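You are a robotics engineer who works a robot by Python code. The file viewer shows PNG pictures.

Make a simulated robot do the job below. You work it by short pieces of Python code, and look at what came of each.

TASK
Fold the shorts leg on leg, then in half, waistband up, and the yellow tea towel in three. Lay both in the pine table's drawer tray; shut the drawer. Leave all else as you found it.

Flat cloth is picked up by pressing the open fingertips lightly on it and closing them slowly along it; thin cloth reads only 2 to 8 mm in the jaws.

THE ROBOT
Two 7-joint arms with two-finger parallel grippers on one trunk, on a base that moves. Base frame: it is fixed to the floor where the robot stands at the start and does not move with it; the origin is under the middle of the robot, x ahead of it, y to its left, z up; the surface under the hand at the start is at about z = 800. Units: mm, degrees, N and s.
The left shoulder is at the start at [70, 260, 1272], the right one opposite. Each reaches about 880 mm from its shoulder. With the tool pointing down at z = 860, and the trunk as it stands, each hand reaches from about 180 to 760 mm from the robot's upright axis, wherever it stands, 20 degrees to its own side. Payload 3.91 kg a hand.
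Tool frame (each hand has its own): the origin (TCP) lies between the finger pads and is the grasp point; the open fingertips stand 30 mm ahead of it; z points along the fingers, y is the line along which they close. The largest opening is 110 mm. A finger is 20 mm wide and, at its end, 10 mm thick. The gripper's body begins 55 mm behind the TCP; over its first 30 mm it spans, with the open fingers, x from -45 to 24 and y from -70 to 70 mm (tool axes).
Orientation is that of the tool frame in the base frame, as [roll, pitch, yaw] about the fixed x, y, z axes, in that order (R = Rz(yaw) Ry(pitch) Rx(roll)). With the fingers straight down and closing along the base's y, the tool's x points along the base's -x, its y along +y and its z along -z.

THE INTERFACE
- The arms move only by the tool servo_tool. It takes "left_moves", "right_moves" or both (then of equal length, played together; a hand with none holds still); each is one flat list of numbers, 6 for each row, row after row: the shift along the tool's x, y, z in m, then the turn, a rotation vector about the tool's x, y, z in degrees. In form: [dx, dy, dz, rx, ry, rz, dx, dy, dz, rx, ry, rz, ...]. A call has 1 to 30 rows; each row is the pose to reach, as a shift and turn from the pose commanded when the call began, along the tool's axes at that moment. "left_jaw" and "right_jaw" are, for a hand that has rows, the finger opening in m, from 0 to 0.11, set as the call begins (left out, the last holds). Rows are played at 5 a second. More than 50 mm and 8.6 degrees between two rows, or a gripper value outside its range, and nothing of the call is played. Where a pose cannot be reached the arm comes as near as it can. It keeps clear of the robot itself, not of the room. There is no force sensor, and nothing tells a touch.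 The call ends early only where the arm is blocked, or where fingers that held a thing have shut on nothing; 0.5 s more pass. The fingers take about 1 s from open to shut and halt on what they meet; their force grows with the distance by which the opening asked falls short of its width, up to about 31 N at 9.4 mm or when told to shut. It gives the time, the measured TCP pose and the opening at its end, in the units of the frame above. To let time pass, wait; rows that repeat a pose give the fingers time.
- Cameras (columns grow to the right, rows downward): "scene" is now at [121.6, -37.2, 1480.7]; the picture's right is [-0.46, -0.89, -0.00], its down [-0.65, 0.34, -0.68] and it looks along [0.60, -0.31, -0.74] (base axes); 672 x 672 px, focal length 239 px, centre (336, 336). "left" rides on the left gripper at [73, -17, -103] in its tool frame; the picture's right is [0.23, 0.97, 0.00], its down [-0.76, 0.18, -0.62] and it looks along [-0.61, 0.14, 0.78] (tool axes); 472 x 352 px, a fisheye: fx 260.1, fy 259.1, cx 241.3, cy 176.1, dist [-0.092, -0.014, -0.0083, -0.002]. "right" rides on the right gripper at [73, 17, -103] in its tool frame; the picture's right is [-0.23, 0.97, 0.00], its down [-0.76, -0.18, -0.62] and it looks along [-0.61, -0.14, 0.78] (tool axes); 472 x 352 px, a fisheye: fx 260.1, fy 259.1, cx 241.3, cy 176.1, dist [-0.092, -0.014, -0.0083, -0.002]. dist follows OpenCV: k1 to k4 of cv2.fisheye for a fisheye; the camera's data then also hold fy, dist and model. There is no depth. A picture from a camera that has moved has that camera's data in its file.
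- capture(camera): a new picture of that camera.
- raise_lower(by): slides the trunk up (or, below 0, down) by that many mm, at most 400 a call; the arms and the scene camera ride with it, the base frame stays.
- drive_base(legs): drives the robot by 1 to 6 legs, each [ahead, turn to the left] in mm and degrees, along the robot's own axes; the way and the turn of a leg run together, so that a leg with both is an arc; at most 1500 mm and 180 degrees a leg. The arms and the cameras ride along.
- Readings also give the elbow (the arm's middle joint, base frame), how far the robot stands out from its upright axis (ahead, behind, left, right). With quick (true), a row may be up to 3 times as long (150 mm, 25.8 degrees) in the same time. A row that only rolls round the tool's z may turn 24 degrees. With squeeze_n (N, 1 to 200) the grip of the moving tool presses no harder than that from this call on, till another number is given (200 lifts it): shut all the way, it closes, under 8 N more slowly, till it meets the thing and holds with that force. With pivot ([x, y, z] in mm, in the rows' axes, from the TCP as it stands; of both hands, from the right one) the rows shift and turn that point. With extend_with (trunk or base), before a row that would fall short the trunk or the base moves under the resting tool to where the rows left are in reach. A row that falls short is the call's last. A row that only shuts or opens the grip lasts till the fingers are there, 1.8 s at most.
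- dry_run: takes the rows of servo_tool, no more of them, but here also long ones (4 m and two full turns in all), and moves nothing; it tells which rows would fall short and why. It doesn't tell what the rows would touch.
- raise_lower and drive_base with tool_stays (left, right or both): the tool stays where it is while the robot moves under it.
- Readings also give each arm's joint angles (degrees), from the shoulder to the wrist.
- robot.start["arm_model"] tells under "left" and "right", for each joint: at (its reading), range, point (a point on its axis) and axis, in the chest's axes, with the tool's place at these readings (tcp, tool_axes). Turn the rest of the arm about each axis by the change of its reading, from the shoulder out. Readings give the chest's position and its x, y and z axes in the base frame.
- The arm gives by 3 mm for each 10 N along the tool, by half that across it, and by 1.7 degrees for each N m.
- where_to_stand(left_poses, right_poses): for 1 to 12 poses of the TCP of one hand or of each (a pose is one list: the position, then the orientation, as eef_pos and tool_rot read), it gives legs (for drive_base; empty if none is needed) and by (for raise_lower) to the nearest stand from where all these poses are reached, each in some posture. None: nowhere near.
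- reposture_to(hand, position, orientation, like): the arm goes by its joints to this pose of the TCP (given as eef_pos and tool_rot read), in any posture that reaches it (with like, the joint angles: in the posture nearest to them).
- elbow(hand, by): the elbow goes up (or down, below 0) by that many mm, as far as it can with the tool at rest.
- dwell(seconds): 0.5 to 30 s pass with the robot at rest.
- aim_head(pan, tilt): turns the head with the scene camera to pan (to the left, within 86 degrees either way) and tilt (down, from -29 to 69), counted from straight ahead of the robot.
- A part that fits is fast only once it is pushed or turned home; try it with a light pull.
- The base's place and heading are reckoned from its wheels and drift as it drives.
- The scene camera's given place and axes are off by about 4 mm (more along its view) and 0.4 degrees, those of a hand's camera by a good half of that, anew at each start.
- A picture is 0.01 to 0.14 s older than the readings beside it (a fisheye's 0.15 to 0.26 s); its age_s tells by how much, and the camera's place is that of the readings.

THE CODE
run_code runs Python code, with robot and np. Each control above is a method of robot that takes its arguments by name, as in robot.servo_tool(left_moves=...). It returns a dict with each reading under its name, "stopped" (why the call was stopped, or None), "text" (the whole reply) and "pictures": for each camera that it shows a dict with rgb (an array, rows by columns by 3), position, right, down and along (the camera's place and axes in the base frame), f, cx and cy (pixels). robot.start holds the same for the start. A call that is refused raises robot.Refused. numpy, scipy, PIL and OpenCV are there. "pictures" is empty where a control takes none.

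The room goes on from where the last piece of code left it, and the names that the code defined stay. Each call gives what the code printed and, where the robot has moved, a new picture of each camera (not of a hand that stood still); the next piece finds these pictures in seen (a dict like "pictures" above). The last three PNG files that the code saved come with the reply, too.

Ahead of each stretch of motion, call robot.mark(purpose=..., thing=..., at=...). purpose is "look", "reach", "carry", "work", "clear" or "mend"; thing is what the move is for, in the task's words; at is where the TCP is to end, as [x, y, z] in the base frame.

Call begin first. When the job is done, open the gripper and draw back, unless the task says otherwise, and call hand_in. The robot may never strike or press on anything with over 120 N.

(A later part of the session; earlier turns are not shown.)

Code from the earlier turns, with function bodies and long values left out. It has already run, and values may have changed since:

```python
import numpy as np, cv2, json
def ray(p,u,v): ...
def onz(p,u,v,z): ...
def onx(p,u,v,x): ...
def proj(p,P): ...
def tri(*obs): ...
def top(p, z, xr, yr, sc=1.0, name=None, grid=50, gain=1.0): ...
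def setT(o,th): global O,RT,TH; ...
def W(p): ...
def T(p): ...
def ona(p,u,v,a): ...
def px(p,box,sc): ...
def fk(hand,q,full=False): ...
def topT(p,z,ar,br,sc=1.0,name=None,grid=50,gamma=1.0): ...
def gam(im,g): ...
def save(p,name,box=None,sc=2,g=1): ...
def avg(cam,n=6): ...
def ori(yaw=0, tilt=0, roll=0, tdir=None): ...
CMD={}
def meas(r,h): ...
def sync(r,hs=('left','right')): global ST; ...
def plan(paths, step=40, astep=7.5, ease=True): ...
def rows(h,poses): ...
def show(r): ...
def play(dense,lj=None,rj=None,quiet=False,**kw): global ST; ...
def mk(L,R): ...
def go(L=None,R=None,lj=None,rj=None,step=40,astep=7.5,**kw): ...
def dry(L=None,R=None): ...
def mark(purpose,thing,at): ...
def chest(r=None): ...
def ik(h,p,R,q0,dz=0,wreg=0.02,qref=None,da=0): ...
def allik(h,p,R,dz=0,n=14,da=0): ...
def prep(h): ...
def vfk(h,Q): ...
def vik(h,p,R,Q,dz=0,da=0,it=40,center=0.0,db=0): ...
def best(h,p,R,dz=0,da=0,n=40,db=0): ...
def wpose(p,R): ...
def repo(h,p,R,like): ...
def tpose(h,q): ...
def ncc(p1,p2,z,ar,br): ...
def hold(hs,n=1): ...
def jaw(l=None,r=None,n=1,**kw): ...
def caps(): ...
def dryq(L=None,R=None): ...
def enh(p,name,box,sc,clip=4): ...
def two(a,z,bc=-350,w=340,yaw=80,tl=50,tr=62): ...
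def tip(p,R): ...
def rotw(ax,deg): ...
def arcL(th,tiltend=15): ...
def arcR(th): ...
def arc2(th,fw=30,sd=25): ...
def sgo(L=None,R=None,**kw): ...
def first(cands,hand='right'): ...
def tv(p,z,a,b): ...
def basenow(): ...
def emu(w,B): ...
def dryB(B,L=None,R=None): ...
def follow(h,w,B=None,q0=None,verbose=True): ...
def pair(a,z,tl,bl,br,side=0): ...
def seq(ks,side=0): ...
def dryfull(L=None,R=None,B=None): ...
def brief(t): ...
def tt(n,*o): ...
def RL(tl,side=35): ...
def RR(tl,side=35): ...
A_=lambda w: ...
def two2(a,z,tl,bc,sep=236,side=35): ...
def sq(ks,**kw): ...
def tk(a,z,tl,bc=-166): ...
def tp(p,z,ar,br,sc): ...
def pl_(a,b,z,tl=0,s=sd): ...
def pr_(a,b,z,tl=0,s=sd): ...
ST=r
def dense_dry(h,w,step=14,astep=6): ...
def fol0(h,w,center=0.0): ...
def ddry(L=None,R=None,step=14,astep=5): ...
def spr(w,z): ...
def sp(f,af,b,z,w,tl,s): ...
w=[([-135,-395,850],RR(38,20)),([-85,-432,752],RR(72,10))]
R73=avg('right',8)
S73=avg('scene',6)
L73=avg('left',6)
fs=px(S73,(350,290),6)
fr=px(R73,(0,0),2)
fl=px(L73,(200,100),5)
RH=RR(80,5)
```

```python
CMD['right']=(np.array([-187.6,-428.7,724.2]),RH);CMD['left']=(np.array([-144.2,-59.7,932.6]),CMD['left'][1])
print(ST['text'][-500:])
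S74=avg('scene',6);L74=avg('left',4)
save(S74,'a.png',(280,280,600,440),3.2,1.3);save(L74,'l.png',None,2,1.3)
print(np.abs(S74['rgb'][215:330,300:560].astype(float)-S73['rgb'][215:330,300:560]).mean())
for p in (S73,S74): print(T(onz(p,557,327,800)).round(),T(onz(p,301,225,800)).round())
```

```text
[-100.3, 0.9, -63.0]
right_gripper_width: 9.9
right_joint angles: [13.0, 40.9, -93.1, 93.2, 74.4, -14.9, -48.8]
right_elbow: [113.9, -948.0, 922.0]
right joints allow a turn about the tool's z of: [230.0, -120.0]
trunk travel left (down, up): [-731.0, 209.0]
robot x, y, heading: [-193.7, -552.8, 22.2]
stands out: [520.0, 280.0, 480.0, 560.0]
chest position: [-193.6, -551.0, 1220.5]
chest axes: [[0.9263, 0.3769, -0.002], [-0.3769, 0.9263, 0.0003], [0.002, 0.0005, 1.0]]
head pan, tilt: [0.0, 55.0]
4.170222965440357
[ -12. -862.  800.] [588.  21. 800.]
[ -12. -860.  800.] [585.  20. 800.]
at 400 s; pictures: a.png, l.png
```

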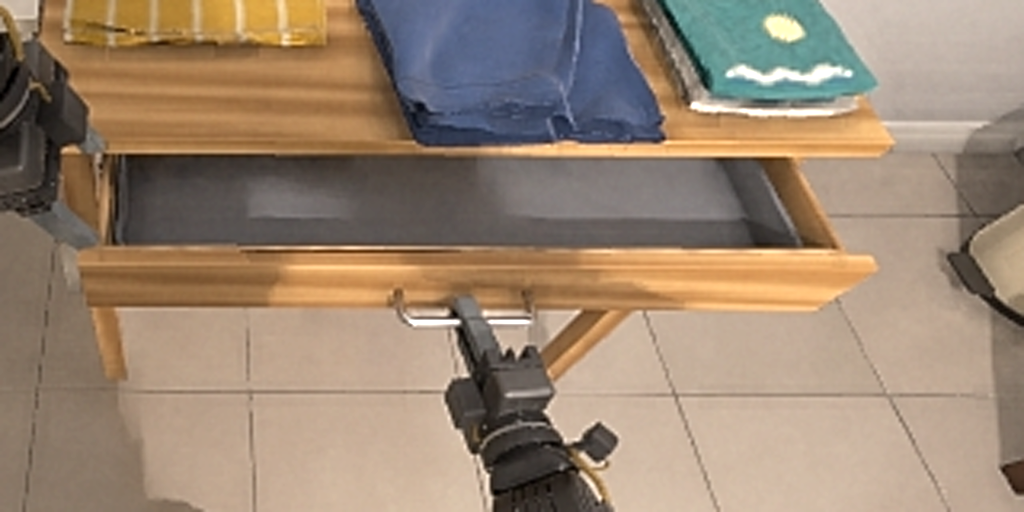

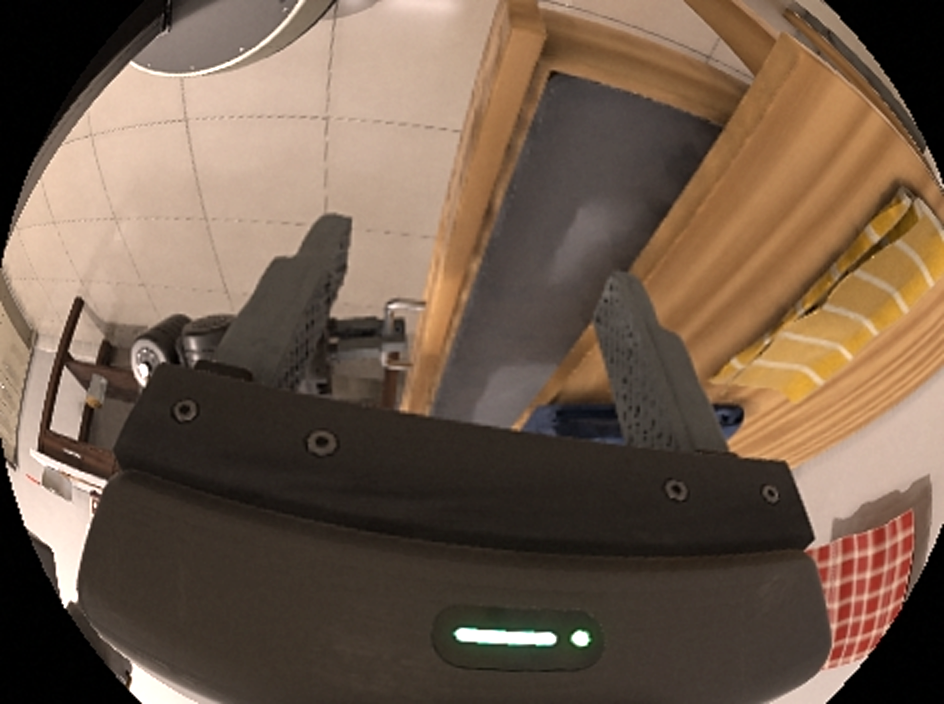

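```python
def pull(a1,step=20,lim=14):
    p,Rm=CMD['right'];d=plan({'right':[([a1,p[1],p[2]],Rm)]},step,5)['right']
    r=robot.servo_tool(right_moves=rows('right',d));globals()['ST']=r;CMD['right']=d[-1]
    e=meas(r,'right')[0]-CMD['right'][0];print(a1,e.round(1),r['right_gripper_width'],r['stopped'],np.round(r['right_joint angles']))
    return abs(e[0])<lim and r['stopped'] is None
print(dryq(R=[([-300,-428.7,724.2],RH),([-370,-428.7,724.2],RH)]))
mark('work','drawer',[-340,-429,724])
for a1 in(-275,-315,-345):
    if not pull(a1): break
S75=avg('scene',6);L75=avg('left',4)
save(S75,'a.png',(270,280,620,470),3,1.3);save(L75,'l.png',None,2,1.3)
```

```text
every row is in reach
-275 [ 8.4  0.5 -0.3] 9.9 None [ -8.  41. -75. 100.  70.  -2. -58.]
-315 [ 8.2  0.5 -0.3] 9.9 None [-17.  40. -68. 102.  68.   4. -61.]
-345 [ 9.1  0.6 -0.3] 9.9 None [-22.  40. -67. 102.  68.   8. -62.]
at 403 s; pictures: scene, right, a.png, l.png
```

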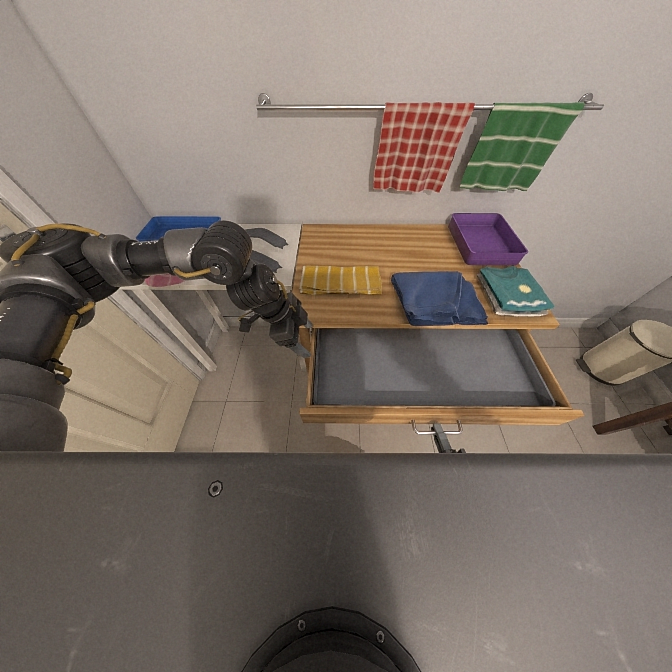

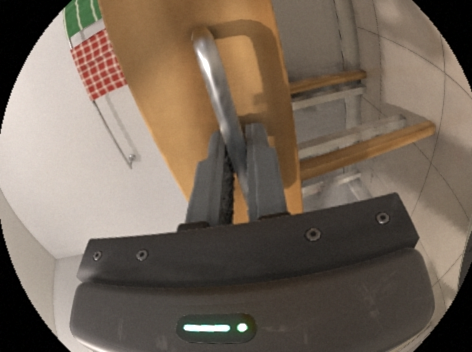

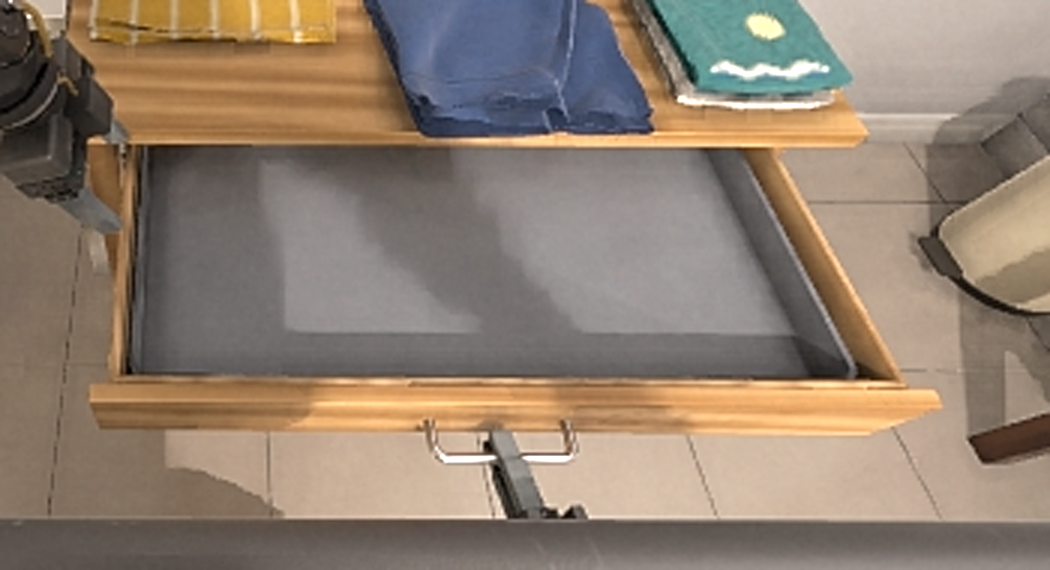

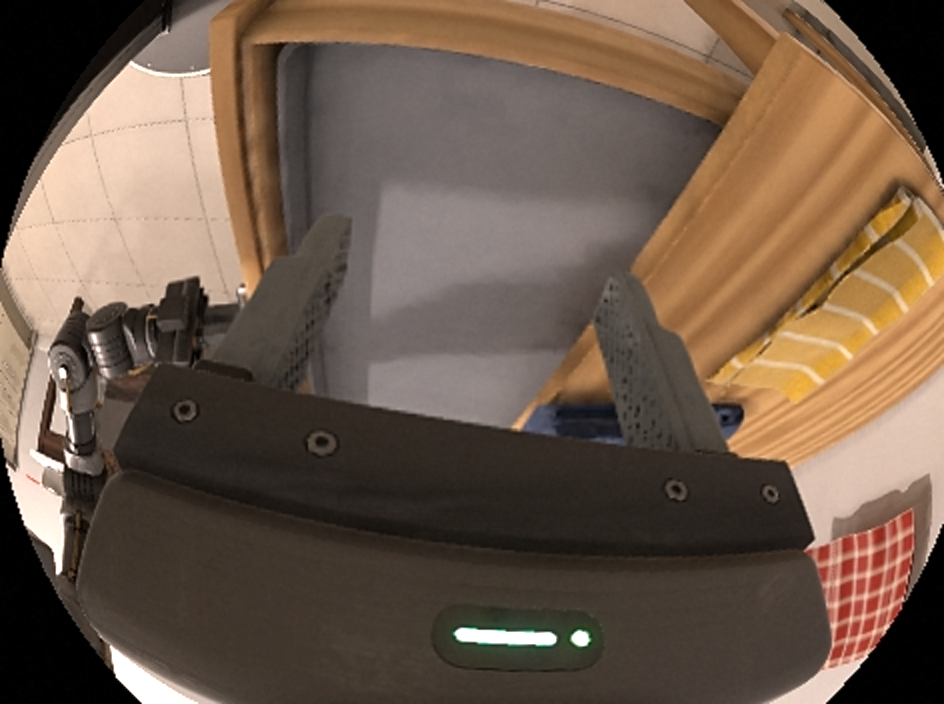

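```python
fs=px(S75,(270,280),3);fl=px(L75,(0,0),2)
X=tt('floor shadow corner',fs(287,331),fl(380,182))
Y=tt('rim FL',fs(135,373),fl(283,47))
tt('drawer inner FL top',fs(122,377),fl(240,43))
tt('front top-left',fs(91,384),fl(236,8))
for n,uv,z in[('rim FR',(855,375),Y[2]),('rim R far',(735,148),Y[2]),('rim L far',(147,148),Y[2]),('floor R',(795,333),X[2]),('floor R far',(702,150),X[2]),('floor far mid',(450,148),X[2])]:
    print(n,T(onz(*fs(*uv),z)).round())
for uv in[(302,120),(312,200)]: print('floor front edge',T(onz(*fl(*uv),X[2])).round())
topT(S75,X[2],(-350,150),(-900,20),1.1,'t.png');topT(S75,812,(-60,320),(-720,20),1.4,'t2.png',50,1.3);
```

```text
floor shadow corner [-185.7 -236.5  694.3] [2.0, 2.0]
rim FL [-248.3  -82.4  748.1] [0.7, 0.7]
drawer inner FL top [-263.   -69.4  771.8] [5.1, 5.1]
front top-left [-267.7  -43.2  771.4] [2.7, 2.7]
rim FR [-250. -767.  748.]
rim R far [  19. -768.  748.]
rim L far [ 19. -83. 748.]
floor R [-186. -777.  694.]
floor R far [  56. -775.  694.]
floor far mid [  59. -460.  694.]
floor front edge [-251. -176.  694.]
floor front edge [-244. -263.  694.]
at 403 s; pictures: t.png, t2.png
```

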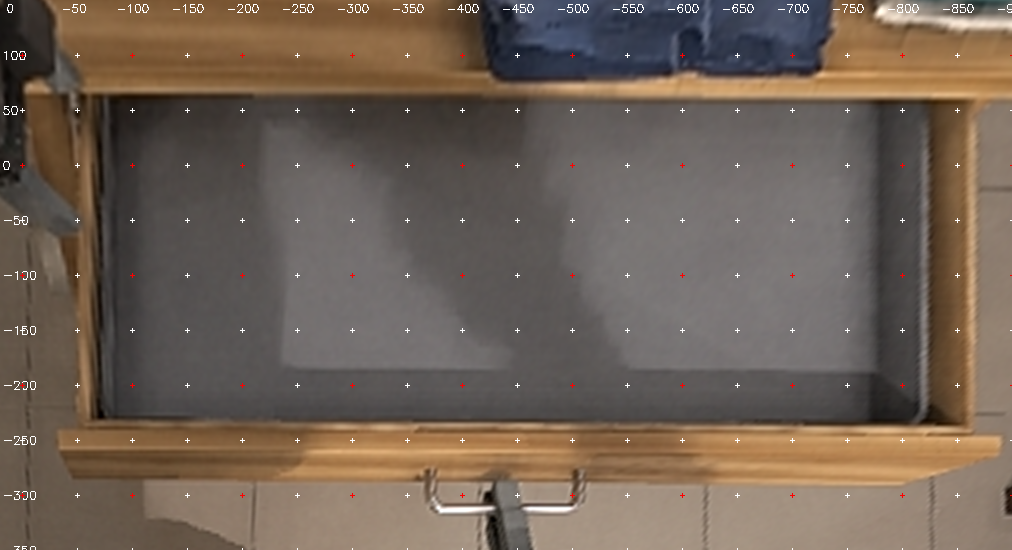

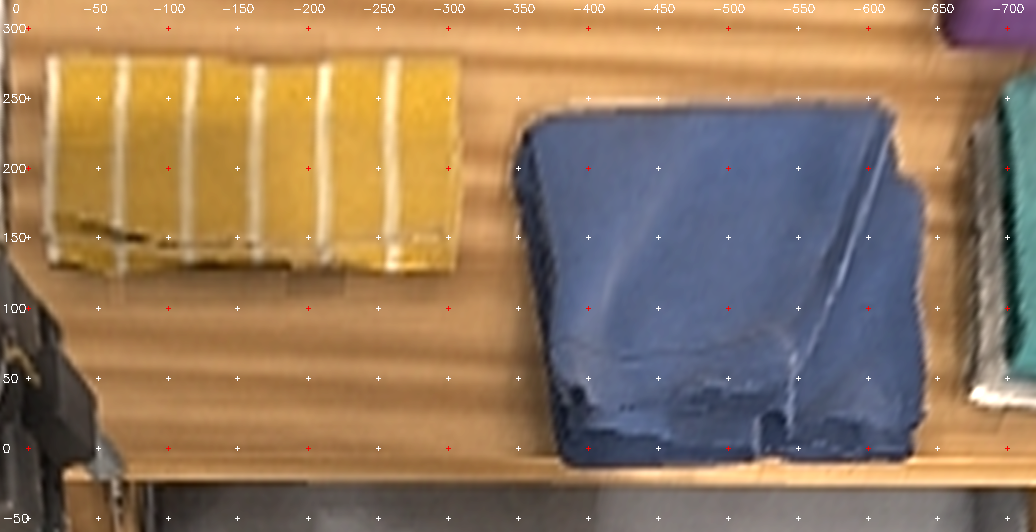

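```python
L75=avg('left',10)
save(L75,'l.png',(0,0,200,200),5,2.0)
print(T(L75['position']).round())
def onb(p,u,v,b):
    o,d=ray(p,u,v);o=T(o);d=d@RT; return o+d*(b-o[1])/d[1]
for uv in[(90,5),(70,25),(50,45),(30,75),(15,105),(5,140)]:
    print(uv,onb(L75,*uv,-146).round(),onb(L75,*uv,-60).round())
print(dryq(R=[([-400,-428.7,724.2],RH),([-440,-428.7,724.2],RH),([-490,-428.7,724.2],RH)]))
```

```text
[-164.   46.  999.]
(90, 5) [-505. -146.  453.] [-353.  -60.  697.]
(70, 25) [-490. -146.  572.] [-344.  -60.  763.]
(50, 45) [-495. -146.  649.] [-347.  -60.  805.]
(30, 75) [-479. -146.  742.] [-338.  -60.  857.]
(15, 105) [-466. -146.  810.] [-331.  -60.  895.]
(5, 140) [-442. -146.  874.] [-318.  -60.  930.]
every row is in reach
at 403 s; pictures: scene, l.png
```

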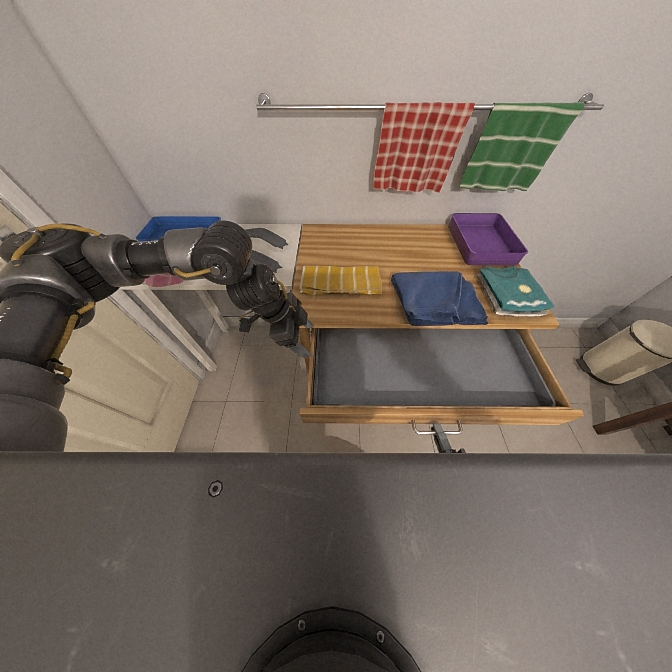

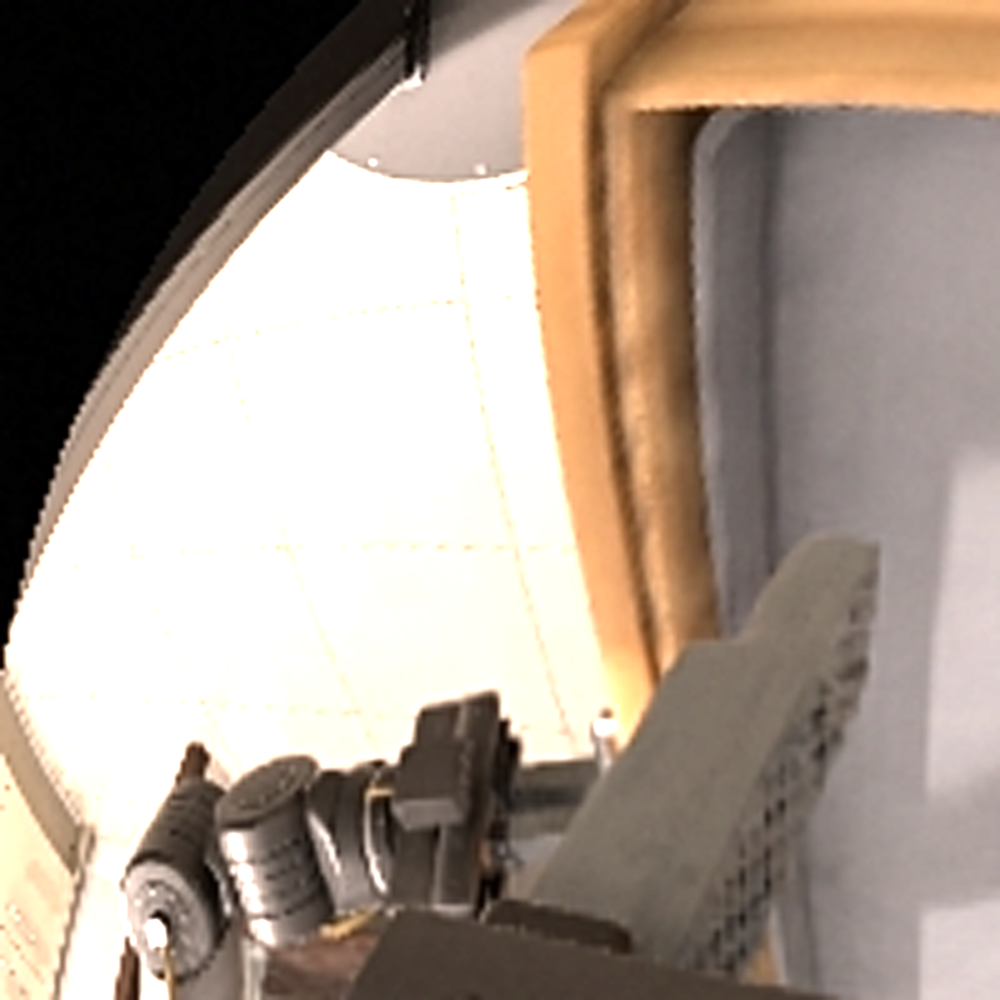

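```python
mark('work','drawer',[-415,-429,724])
for a1 in(-372,-397,-422):
    if not pull(a1,step=14,lim=13): break
S76=avg('scene',6);L76=avg('left',4)
save(S76,'a.png',(270,280,620,470),3,1.3)
```

```text
-372 [ 8.4  0.6 -0.3] 9.9 None [-26.  39. -64. 102.  68.  12. -62.]
-397 [ 8.9  0.6 -0.3] 9.9 None [-29.  38. -65. 101.  70.  14. -62.]
-422 [14.6 -0.6  1.4] 9.9 None [-34.  38. -61. 102.  68.  18. -63.]
at 406 s; pictures: scene, right, a.png
```

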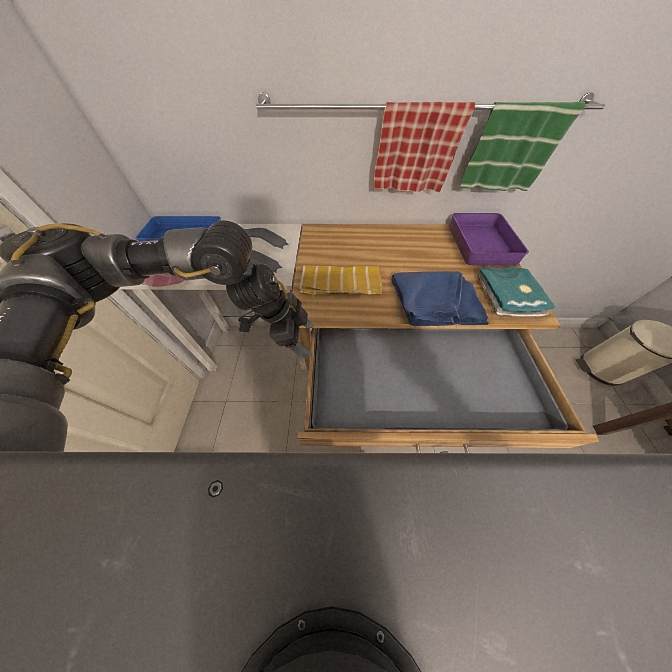

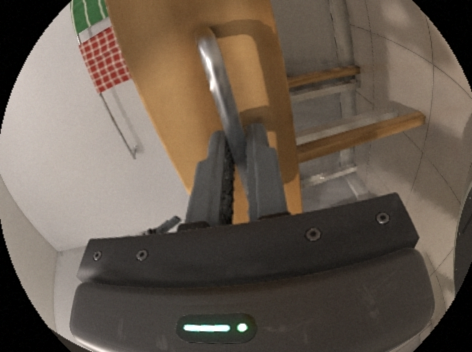

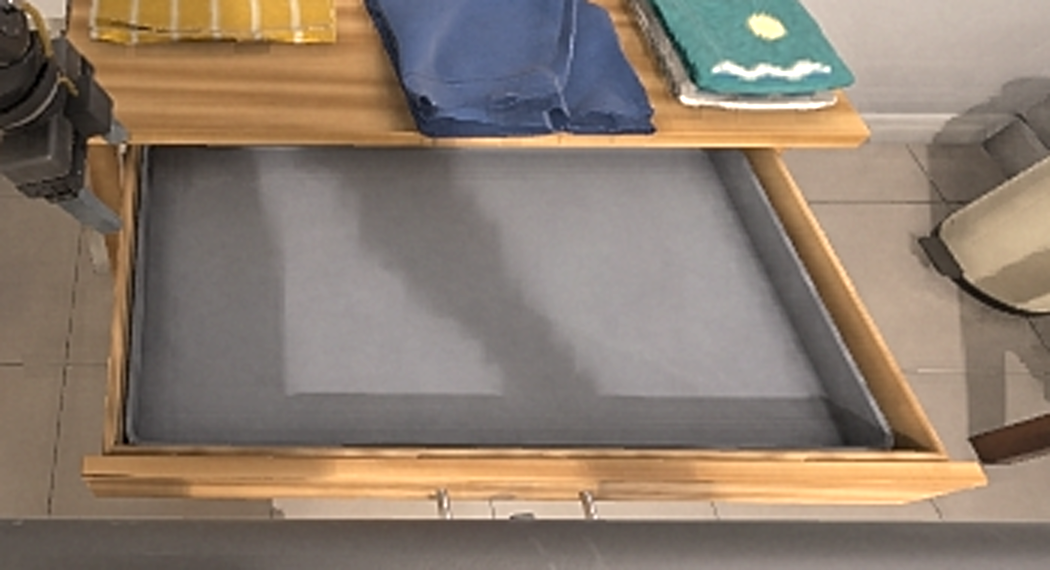

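```python
out=[([-412,-428.7,724.2],RH),([-450,-432,730],RH),([-440,-450,840],RR(65,25)),([-300,-420,900],RR(40,30)),([-50,-320,900],RR(15,25))]
print(brief(dryfull(R=out)),fol0('right',out,0.1))
def towel_path(tle,s,ae=-170):
    ks=[(150,850,0,0),(150,805,0,0),(165,825,10,0),(-40,820,20,-85),(-105,770,tle-5,-100),(ae,718,tle,-100)]
    return [pl_(a,-55+db,z,t,s) for a,z,t,db in ks],[pr_(a,-270+db,z,t,s) for a,z,t,db in ks]
a0,b0,h0,z0=basenow()
for dz in(0,-80,-140):
  for tle,s in((30,14),(40,14),(40,25)):
    wl,wr=towel_path(tle,s);B=(a0,b0,h0,z0+dz)
    print(dz,tle,s,'L',brief(dryfull(L=emu(wl,B))),'| R',brief(dryfull(R=out+emu(wr,B))))
```

```text
right hand : row 4, 5 (row 4: joint 4 at its end ; short by 94.0 mm and 16.0 degrees; another posture of the arm reaches the last  ('min elbow z 950 margin 0 err 21', [79, 41, -91, 104, -55, -9, 54])
0 30 14 L left hand : row 1, 2, 3 (row 1: joint 3 at its end ; short by 38.0 mm and 1.0 degrees; another posture of the arm reaches the last | R right hand : row 4, 5, 6, 7, 8, 9 (row 4: joint 4 at its end ; short by 94.0 mm and 16.0 degrees; another posture of the arm reach
0 40 14 L left hand : row 1, 2, 3 (row 1: joint 3 at its end ; short by 38.0 mm and 1.0 degrees; another posture of the arm reaches the last | R right hand : row 4, 5, 6, 7, 8, 9 (row 4: joint 4 at its end ; short by 94.0 mm and 16.0 degrees; another posture of the arm reach
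0 40 25 L left hand : row 1, 2, 3 (row 1: joint 3 at its end ; short by 25.0 mm and 0.0 degrees; another posture of the arm reaches the last | R right hand : row 4, 5, 6, 7, 8 (row 4: joint 4 at its end ; short by 94.0 mm and 16.0 degrees; another posture of the arm reaches 
-80 30 14 L left hand : row 1, 2, 3 (row 1: joint 3 at its end ; short by 30.0 mm and 1.0 degrees; another posture of the arm reaches the last | R right hand : row 4, 5, 6, 7, 8 (row 4: joint 4 at its end ; short by 94.0 mm and 16.0 degrees; another posture of the arm reaches 
-80 40 14 L left hand : row 1, 2, 3 (row 1: joint 3 at its end ; short by 30.0 mm and 1.0 degrees; another posture of the arm reaches the last | R right hand : row 4, 5, 6, 7, 8 (row 4: joint 4 at its end ; short by 94.0 mm and 16.0 degrees; another posture of the arm reaches 
-80 40 25 L left hand : row 1, 2, 3 (row 1: joint 3 at its end ; short by 13.0 mm and 0.0 degrees; another posture of the arm reaches the last | R right hand : row 4, 5, 6, 7 (row 4: joint 4 at its end ; short by 94.0 mm and 16.0 degrees; another posture of the arm reaches the
-140 30 14 L left hand : row 1, 2, 3 (row 1: joint 3 at its end ; short by 31.0 mm and 1.0 degrees; another posture of the arm reaches the last | R right hand : row 4, 5, 6, 7, 8 (row 4: joint 4 at its end ; short by 94.0 mm and 16.0 degrees; another posture of the arm reaches 
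-140 40 14 L left hand : row 1, 2, 3 (row 1: joint 3 at its end ; short by 31.0 mm and 1.0 degrees; another posture of the arm reaches the last | R right hand : row 4, 5, 6, 7, 8 (row 4: joint 4 at its end ; short by 94.0 mm and 16.0 degrees; another posture of the arm reaches 
-140 40 25 L left hand : row 1, 2 (row 1: joint 3 at its end ; short by 9.0 mm and 0.0 degrees; another posture of the arm reaches the last pos | R right hand : row 4, 5, 6, 7 (row 4: joint 4 at its end ; short by 94.0 mm and 16.0 degrees; another posture of the arm reaches the
at 406 s; pictures: scene
```

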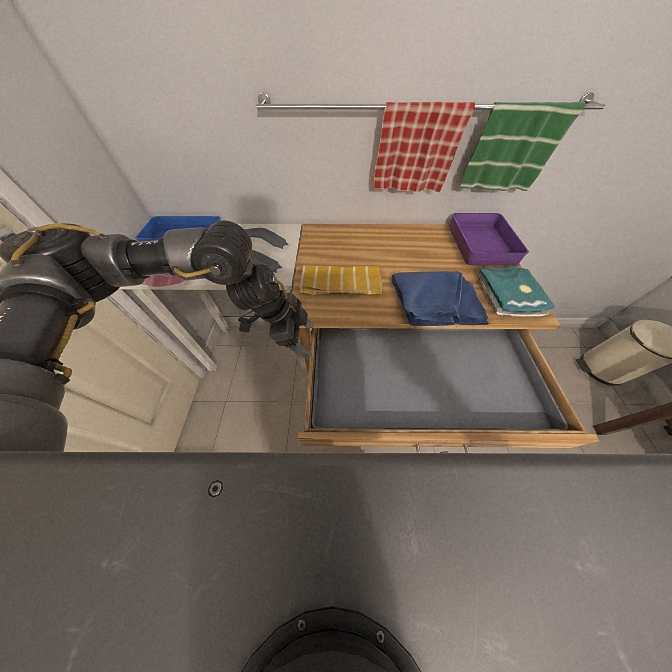

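```python
outs=[[([-412,-428.7,724.2],RH),([-450,-432,730],RH),([-445,-450,835],RR(75,15)),([-300,-450,860],RR(70,25)),([-150,-410,880],RR(50,35)),([0,-330,890],RR(20,30))],
      [([-412,-428.7,724.2],RH),([-450,-432,730],RH),([-445,-470,835],RR(65,20)),([-300,-500,860],RR(50,30)),([-150,-450,880],RR(30,35)),([0,-330,890],RR(15,30))]]
for out in outs: print(brief(dryfull(R=out)),fol0('right',out,0.1))
def towel_path(tle,s,t0=8,ae=-170):
    ks=[(150,850,t0,0),(150,808,t0,0),(163,808,t0,0),(150,828,t0+6,0),(-40,820,20,-85),(-105,770,tle-5,-100),(ae,718,tle,-100)]
    return [pl_(a,-55+db,z,t,s) for a,z,t,db in ks],[pr_(a,-270+db,z,t,s) for a,z,t,db in ks]
for dz in(0,-80,-140):
  for tle,s,t0 in((35,20,8),(35,28,8),(35,20,12),(45,28,10)):
    wl,wr=towel_path(tle,s,t0);B=(a0,b0,h0,z0+dz)
    print(dz,tle,s,t0,'L',brief(dryfull(L=emu(wl,B)))[:80],'| R',brief(dryfull(R=outs[0]+emu(wr,B)))[:90])
```

```text
OK ('min elbow z 950 margin 10 err 0', [64, 40, -67, 92, -60, -10, 34])
OK ('min elbow z 950 margin 8 err 0', [68, 38, -72, 88, -62, -5, 37])
0 35 20 8 L left hand : row 2, 3 (row 2: joint 3 at its end ; short by 32.0 mm and 0.0 degre | R right hand : row 8, 9 (row 8: joint 3 at its end ; short by 19.0 mm and 0.0 degrees; anoth
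0 35 28 8 L left hand : row 2, 3 (row 2: joint 3 at its end ; short by 22.0 mm and 0.0 degre | R right hand : row 8, 9 (row 8: joint 3 at its end ; short by 11.0 mm and 0.0 degrees; anoth
0 35 20 12 L left hand : row 3 (row 3: joint 3 at its end ; short by 9.0 mm and 0.0 degrees;  | R right hand : row 11, 12, 13 (row 11: the arm would meet the robot's body; short by 94.0 mm
0 45 28 10 L left hand : row 3 (row 3: joint 3 at its end ; short by 14.0 mm and 0.0 degrees; | R right hand : row 9 (row 9: joint 3 at its end ; short by 11.0 mm and 0.0 degrees; another 
-80 35 20 8 L left hand : row 3 (row 3: joint 3 at its end ; short by 6.0 mm and 0.0 degrees;  | R OK
-80 35 28 8 L OK | R OK
-80 35 20 12 L OK | R OK
-80 45 28 10 L OK | R right hand : row 11 (row 11: joint 4 at its end ; short by 206.0 mm and 4.0 degrees; anoth
-140 35 20 8 L OK | R right hand : row 11 (row 11: joint 4 at its end ; short by 206.0 mm and 6.0 degrees; anoth
-140 35 28 8 L OK | R right hand : row 11 (row 11: joint 4 at its end ; short by 199.0 mm and 6.0 degrees; anoth
-140 35 20 12 L OK | R OK
-140 45 28 10 L OK | R OK
at 406 s; pictures: scene
```

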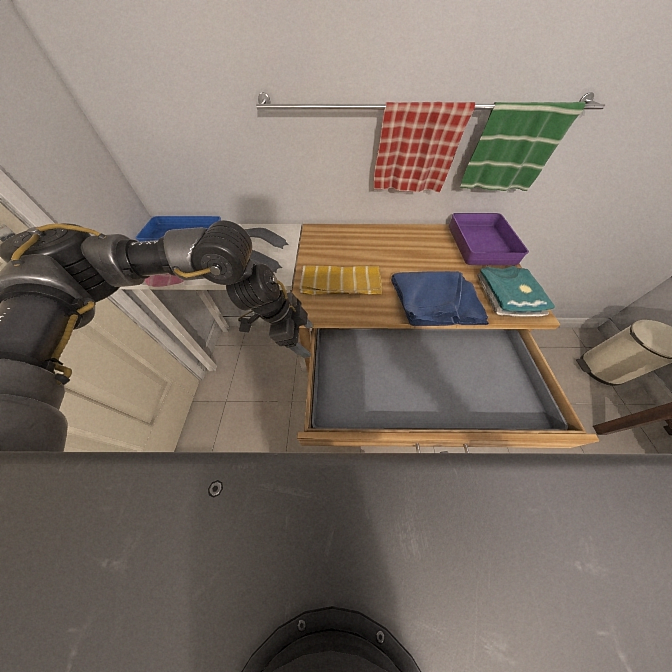

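```python
mark('clear','drawer',[-450,-432,730])
go(R=[([-409,-428.7,724.2],RH)],quiet=True)
jaw(r=48,quiet=True)
sgo(R=[([-450,-432,730],RH)],step=22,quiet=True)
mark('reach','yellow tea towel',[150,-162,835])
wr=[([-445,-455,840],RR(73,16)),([-300,-470,880],RR(62,27)),([-150,-420,920],RR(40,35)),([30,-290,965],RR(10,22))]
pl0,Rl0=CMD['left']
wl=[(pl0,Rl0),(pl0,Rl0),(pl0+[50,5,10],Rl0),([30,-45,965],RL(10,22))]
t=ddry(wl,wr,38,7.5);print(t,fol0('right',wr,0.1))
assert t[0].startswith('every')
go(L=wl,R=wr,lj=48,step=38)
S77=avg('scene',4);R77=avg('right',4);L77=avg('left',4)
```

```text
('every row is in reach', 18) ('min elbow z 972 margin 6 err 0', [89, 28, -91, 80, -65, 5, 51])
  left [ 30.8 -43.5 963.4] err [ 0.8  1.5 -1.6] 0.3 w 48.3 q [89, 22, -91, 78, -65, 4, 54] elb [-172.  228. 1214.]
  right [  31.  -289.7  965.2] err [1.  0.3 0.2] 0.2 w 47.9 q [85, 27, -83, 78, -71, 2, 48] elb [-184. -548. 1196.]
  t 413.0 chest z 1220.4 stopped None
at 413 s; pictures: scene, right, left
```

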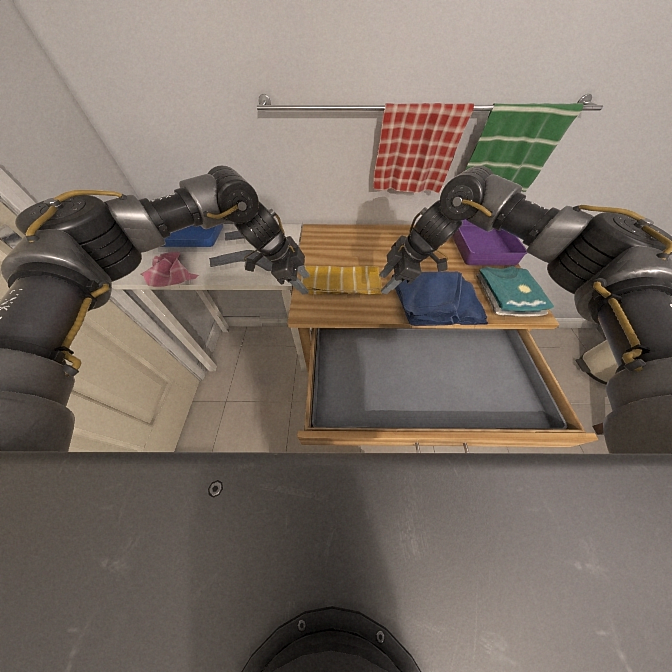

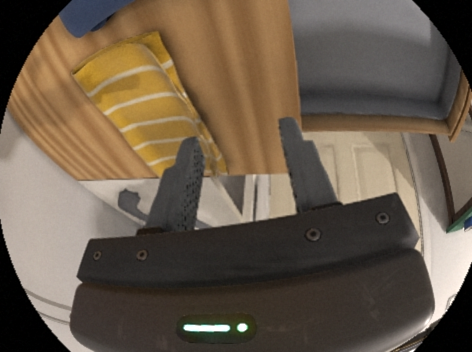

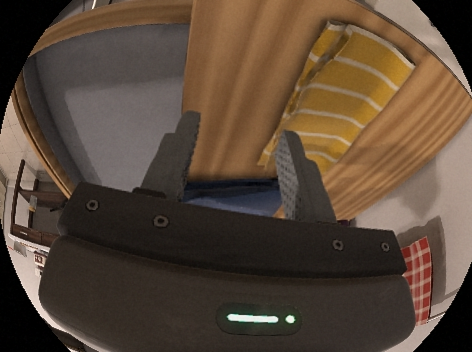

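```python
r=robot.drive_base(legs=[[55,0]]);print(r['stopped']);sync(r)
r=robot.raise_lower(by=-70);print(r['stopped']);sync(r);print(basenow())
sgo(L=[pl_(150,-62,842,5,16)],R=[pr_(148,-262,842,5,16)],step=22)
S78,L78,R78=avg('scene'),avg('left'),avg('right')
save(L78,'l.png',(100,0,400,240),3,1.3);save(R78,'r.png',(100,0,400,240),3,1.3)
```

```text
None
None
(np.float64(-547.6524192724332), np.float64(-144.83379324263723), np.float64(-0.02115600402578366), 1150.7)
  left [147.9 -54.7 870.8] err [ 0.4 -1.   0.1] 0.3 w 48.3 q [91, 3, -103, 38, -68, 21, 39] elb [ -99.  105. 1150.]
  right [ 145.2 -271.2  870. ] err [-0.3 -1.  -0.7] 0.3 w 47.9 q [90, 9, -98, 43, -71, 16, 36] elb [-100. -430. 1146.]
  t 418.1 chest z 1149.7 stopped None
at 418 s; pictures: scene, right, left, l.png, r.png
```

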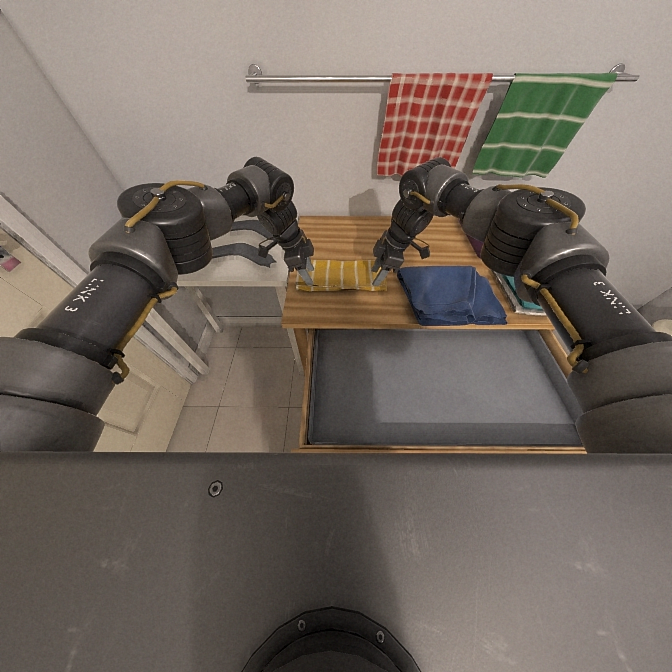

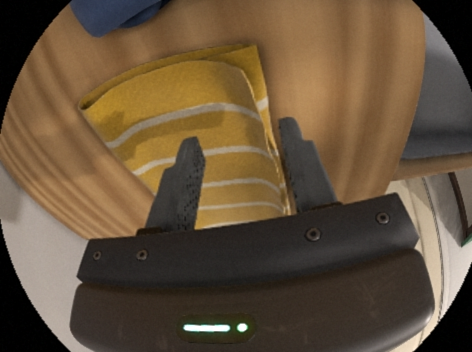

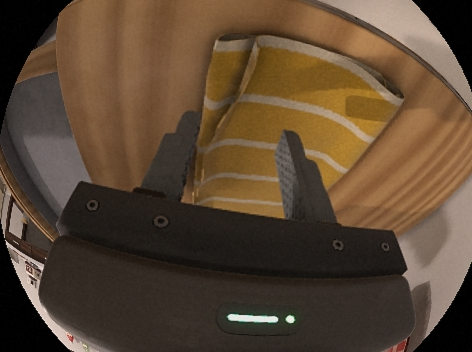

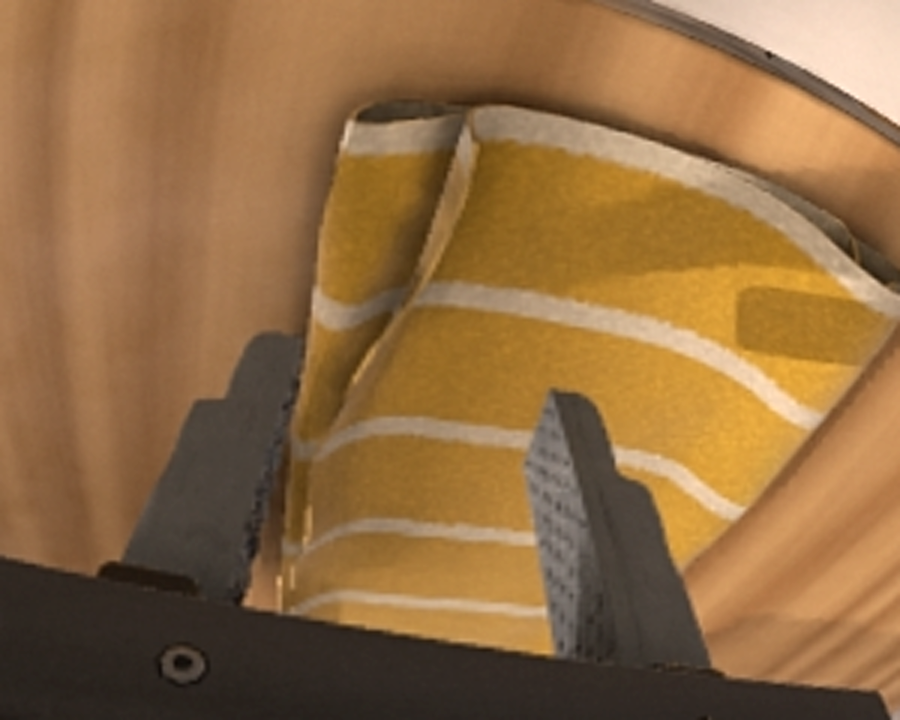

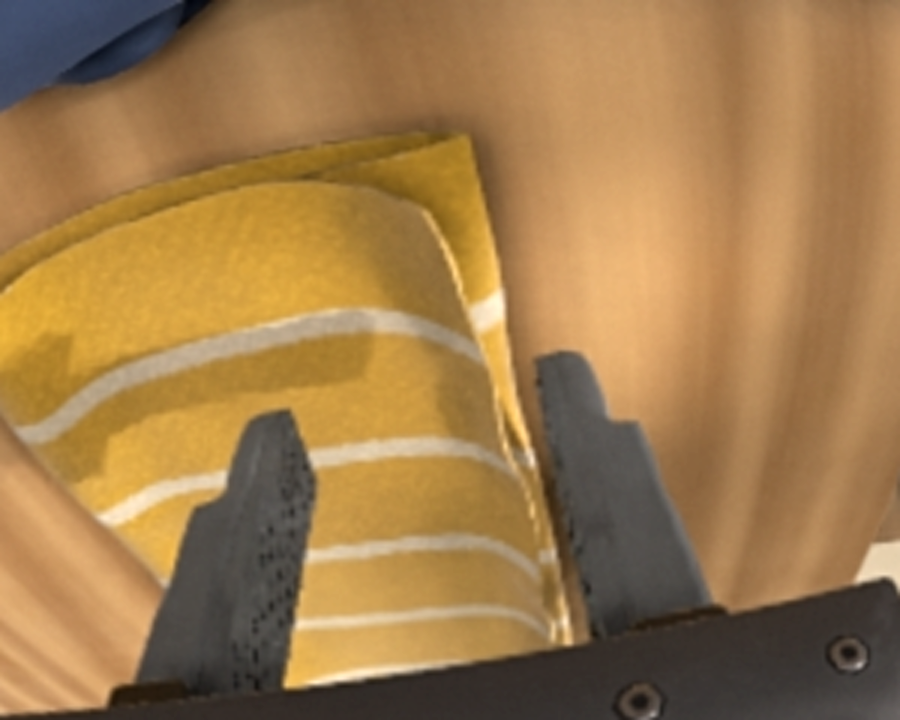

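```python
fl=px(L78,(100,0),3);fr=px(R78,(100,0),3)
for n,o in [('L fold s2',fl(312,305)),('L fold s3',fl(291,445)),('L fold corner',fl(345,125)),('L hem s2',fl(408,298)),('L hem mid',fl(360,380)),('L hem s3',fl(318,458)),('L hem corner',fl(478,148)),('R fold s6',fr(505,305)),('R fold corner',fr(470,135)),('R hem s6',fr(478,355)),('R hem corner',fr(428,210))]:
    print(n,[T(onz(*o,z)).round() for z in(810,820,830)])
```

```text
L fold s2 [array([127., -67., 810.]), array([127., -59., 820.]), array([127., -51., 830.])]
L fold s3 [array([ 127., -117.,  810.]), array([ 127., -105.,  820.]), array([127., -94., 830.])]
L fold corner [array([127., -20., 810.]), array([127., -15., 820.]), array([127., -10., 830.])]
L hem s2 [array([148., -62., 810.]), array([147., -54., 820.]), array([145., -46., 830.])]
L hem mid [array([142., -89., 810.]), array([141., -80., 820.]), array([140., -70., 830.])]
L hem s3 [array([ 135., -121.,  810.]), array([ 135., -109.,  820.]), array([134., -97., 830.])]
L hem corner [array([153., -20., 810.]), array([151., -15., 820.]), array([149., -11., 830.])]
R fold s6 [array([ 132., -260.,  810.]), array([ 131., -268.,  820.]), array([ 131., -276.,  830.])]
R fold corner [array([ 131., -305.,  810.]), array([ 131., -309.,  820.]), array([ 130., -314.,  830.])]
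R hem s6 [array([ 141., -245.,  810.]), array([ 139., -254.,  820.]), array([ 138., -263.,  830.])]
R hem corner [array([ 143., -288.,  810.]), array([ 142., -294.,  820.]), array([ 140., -300.,  830.])]
at 418 s; pictures: none, as the robot has not moved
```

```python
sgo(L=[pl_(148,-70,815,5,16),pl_(148,-70,806,5,16)],R=[pr_(152,-260,815,5,16),pr_(152,-260,806.3,5,16)],lj=54,rj=54,step=[14,5])
xs=(5,10,15,19,21,21,21)
d={'left':[pl_(148+x,-70,806+x*0.05,5,16) for x in xs],'right':[pr_(152+x,-260,806.3+x*0.05,5,16) for x in xs]}
play(d,0,0,squeeze_n=7)
jaw(l=0,r=0,squeeze_n=200)
S79,L79,R79=avg('scene'),avg('left'),avg('right')
save(L79,'l.png',(100,0,400,240),3,1.3);save(R79,'r.png',(100,0,400,240),3,1.3);topT(S79,812,(50,400),(-380,50),2.2,'t.png',50,1.2);
```

```text
left [145.9 -62.8 834.7] err [ 0.4 -1.  -0. ] 0.0 w 54.0 q [88, 1, -104, 36, -66, 20, 39] elb [-101.   92. 1126.]
  right [ 149.1 -269.3  834.5] err [-0.4 -1.  -0.5] 0.3 w 53.6 q [87, 6, -100, 37, -68, 18, 34] elb [-100. -414. 1124.]
  t 419.6 chest z 1149.7 stopped None
  left [166.6 -63.  835.3] err [ 0.1 -1.2 -0.5] 0.2 w 23.9 q [88, -8, -124, 20, -58, 41, 41] elb [-108.   40. 1117.]
  right [ 170.2 -269.2  835.6] err [-0.2 -1.  -0.5] 0.3 w 23.6 q [88, -3, -120, 20, -62, 39, 35] elb [-104. -355. 1119.]
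  t 421.9 chest z 1149.7 stopped None
  left [166.  -62.9 837.4] err [-0.5 -1.2  1.6] 0.2 w 6.1 q [88, -8, -123, 20, -59, 40, 41] elb [-108.   40. 1118.]
  right [ 169.7 -269.4  837.2] err [-0.8 -1.2  1.1] 0.2 w 2.7 q [88, -3, -119, 20, -62, 38, 34] elb [-103. -357. 1120.]
  t 423.3 chest z 1149.7 stopped None
at 423 s; pictures: scene, right, left, l.png, r.png, t.png
```

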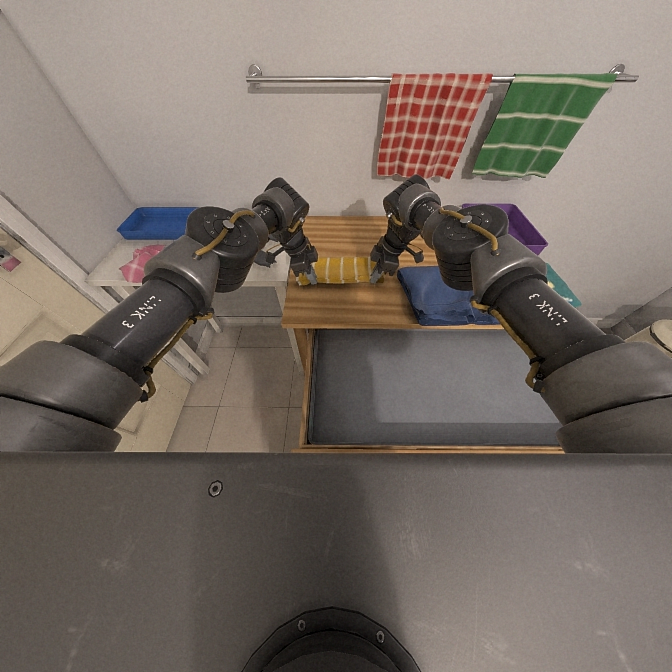

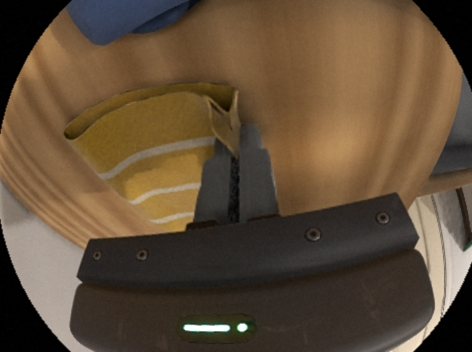

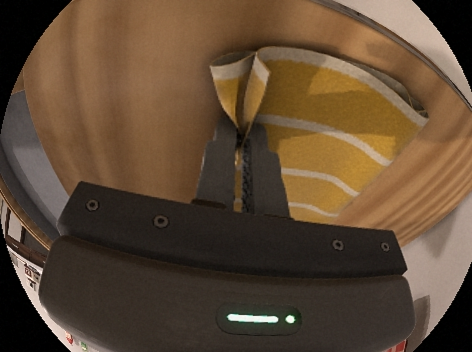

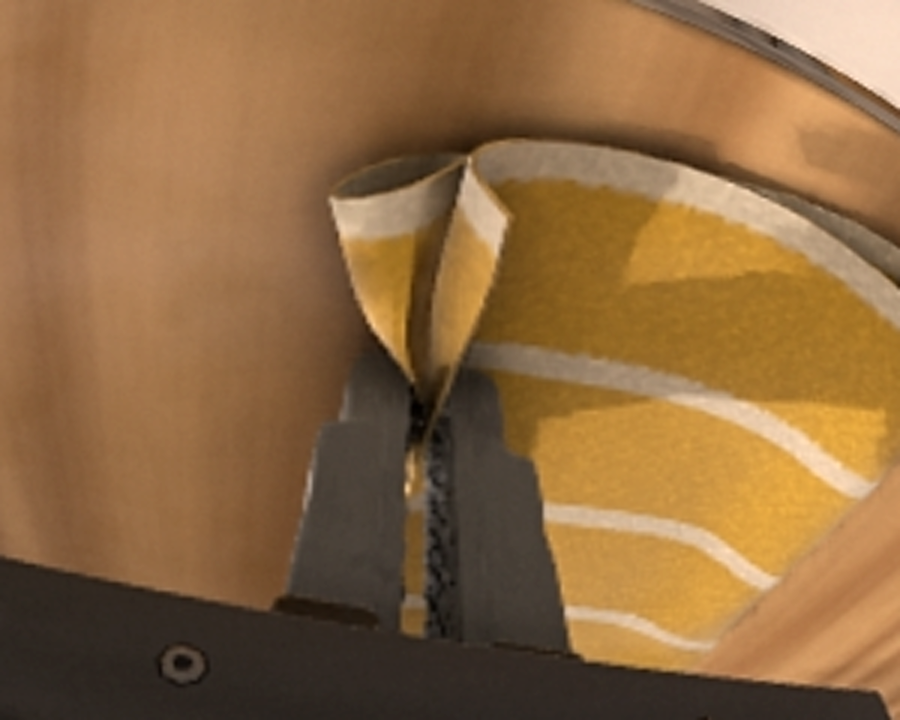

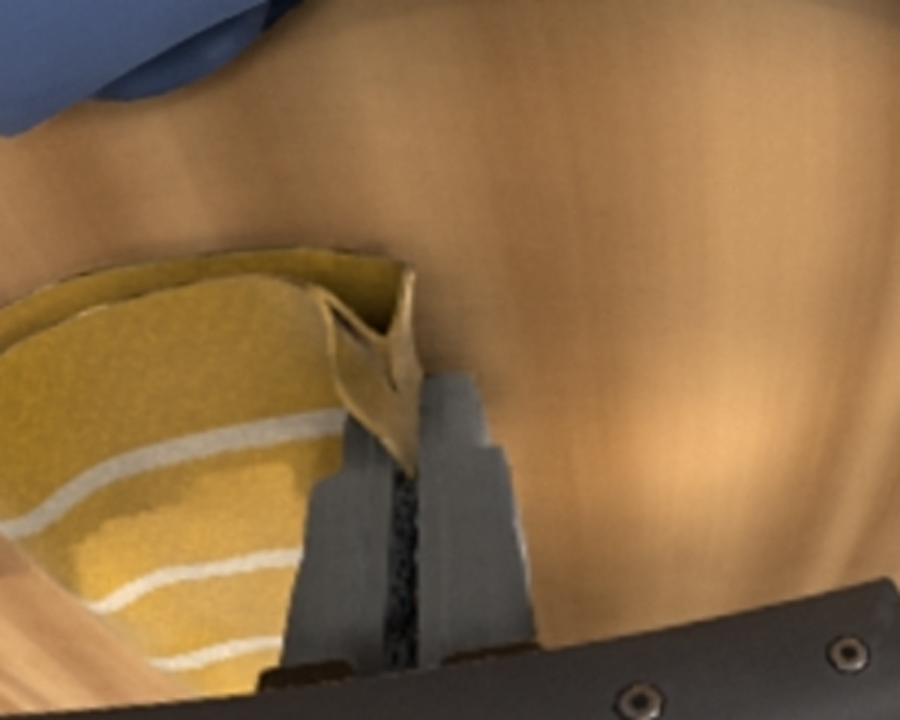

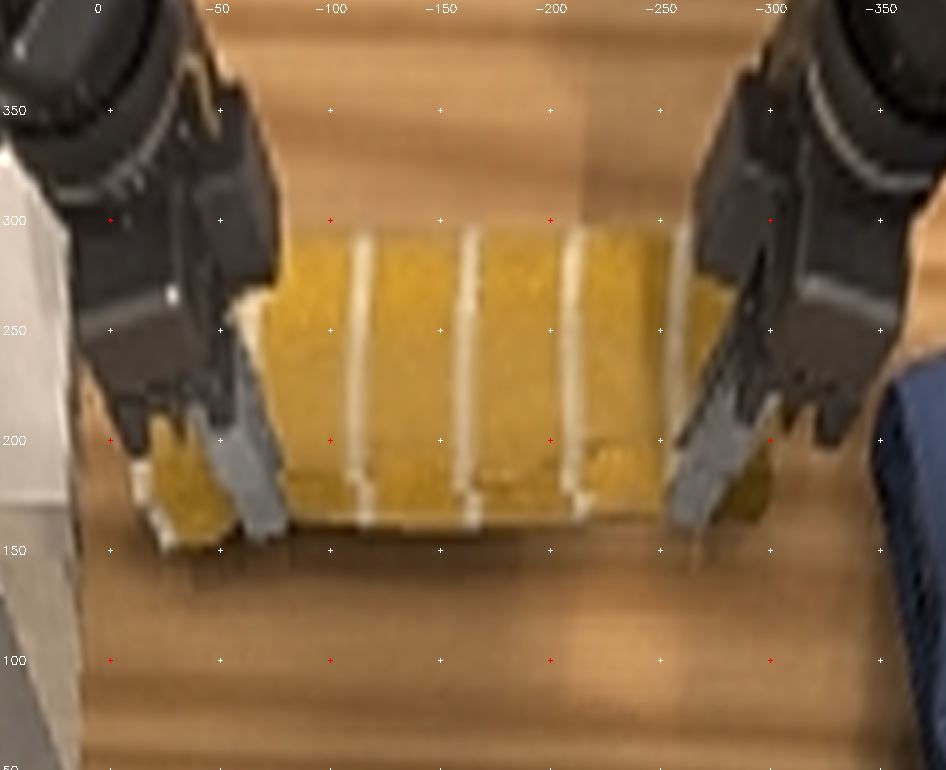

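```python
mark('carry','yellow tea towel',[-200,-265,745])
ks=[(163,832,9,0),(150,885,14,0),(120,935,18,-8),(85,950,20,-25)]
sgo(L=[pl_(a,-70+db,z,t,16) for a,z,t,db in ks],R=[pr_(a+3,-261+db,z,t,16) for a,z,t,db in ks],step=[9,16,20,16])
S80,L80,R80=avg('scene',3),avg('left',3),avg('right',3)
save(S80,'a.png',(270,210,430,330),6,1.2)
```

```text
left [ 75.4 -87.8 976.8] err [ 0.2 -1.1 -0.3] 0.4 w 2.7 q [98, 17, -90, 87, -71, -5, 68] elb [-112.  196. 1204.]
  right [  77.4 -294.8  977.2] err [-0.8 -0.6  0.1] 0.1 w 2.7 q [99, 30, -91, 93, -70, -2, 62] elb [-139. -564. 1203.]
  t 426.4 chest z 1149.8 stopped None
at 429 s; pictures: scene, right, left, a.png
```

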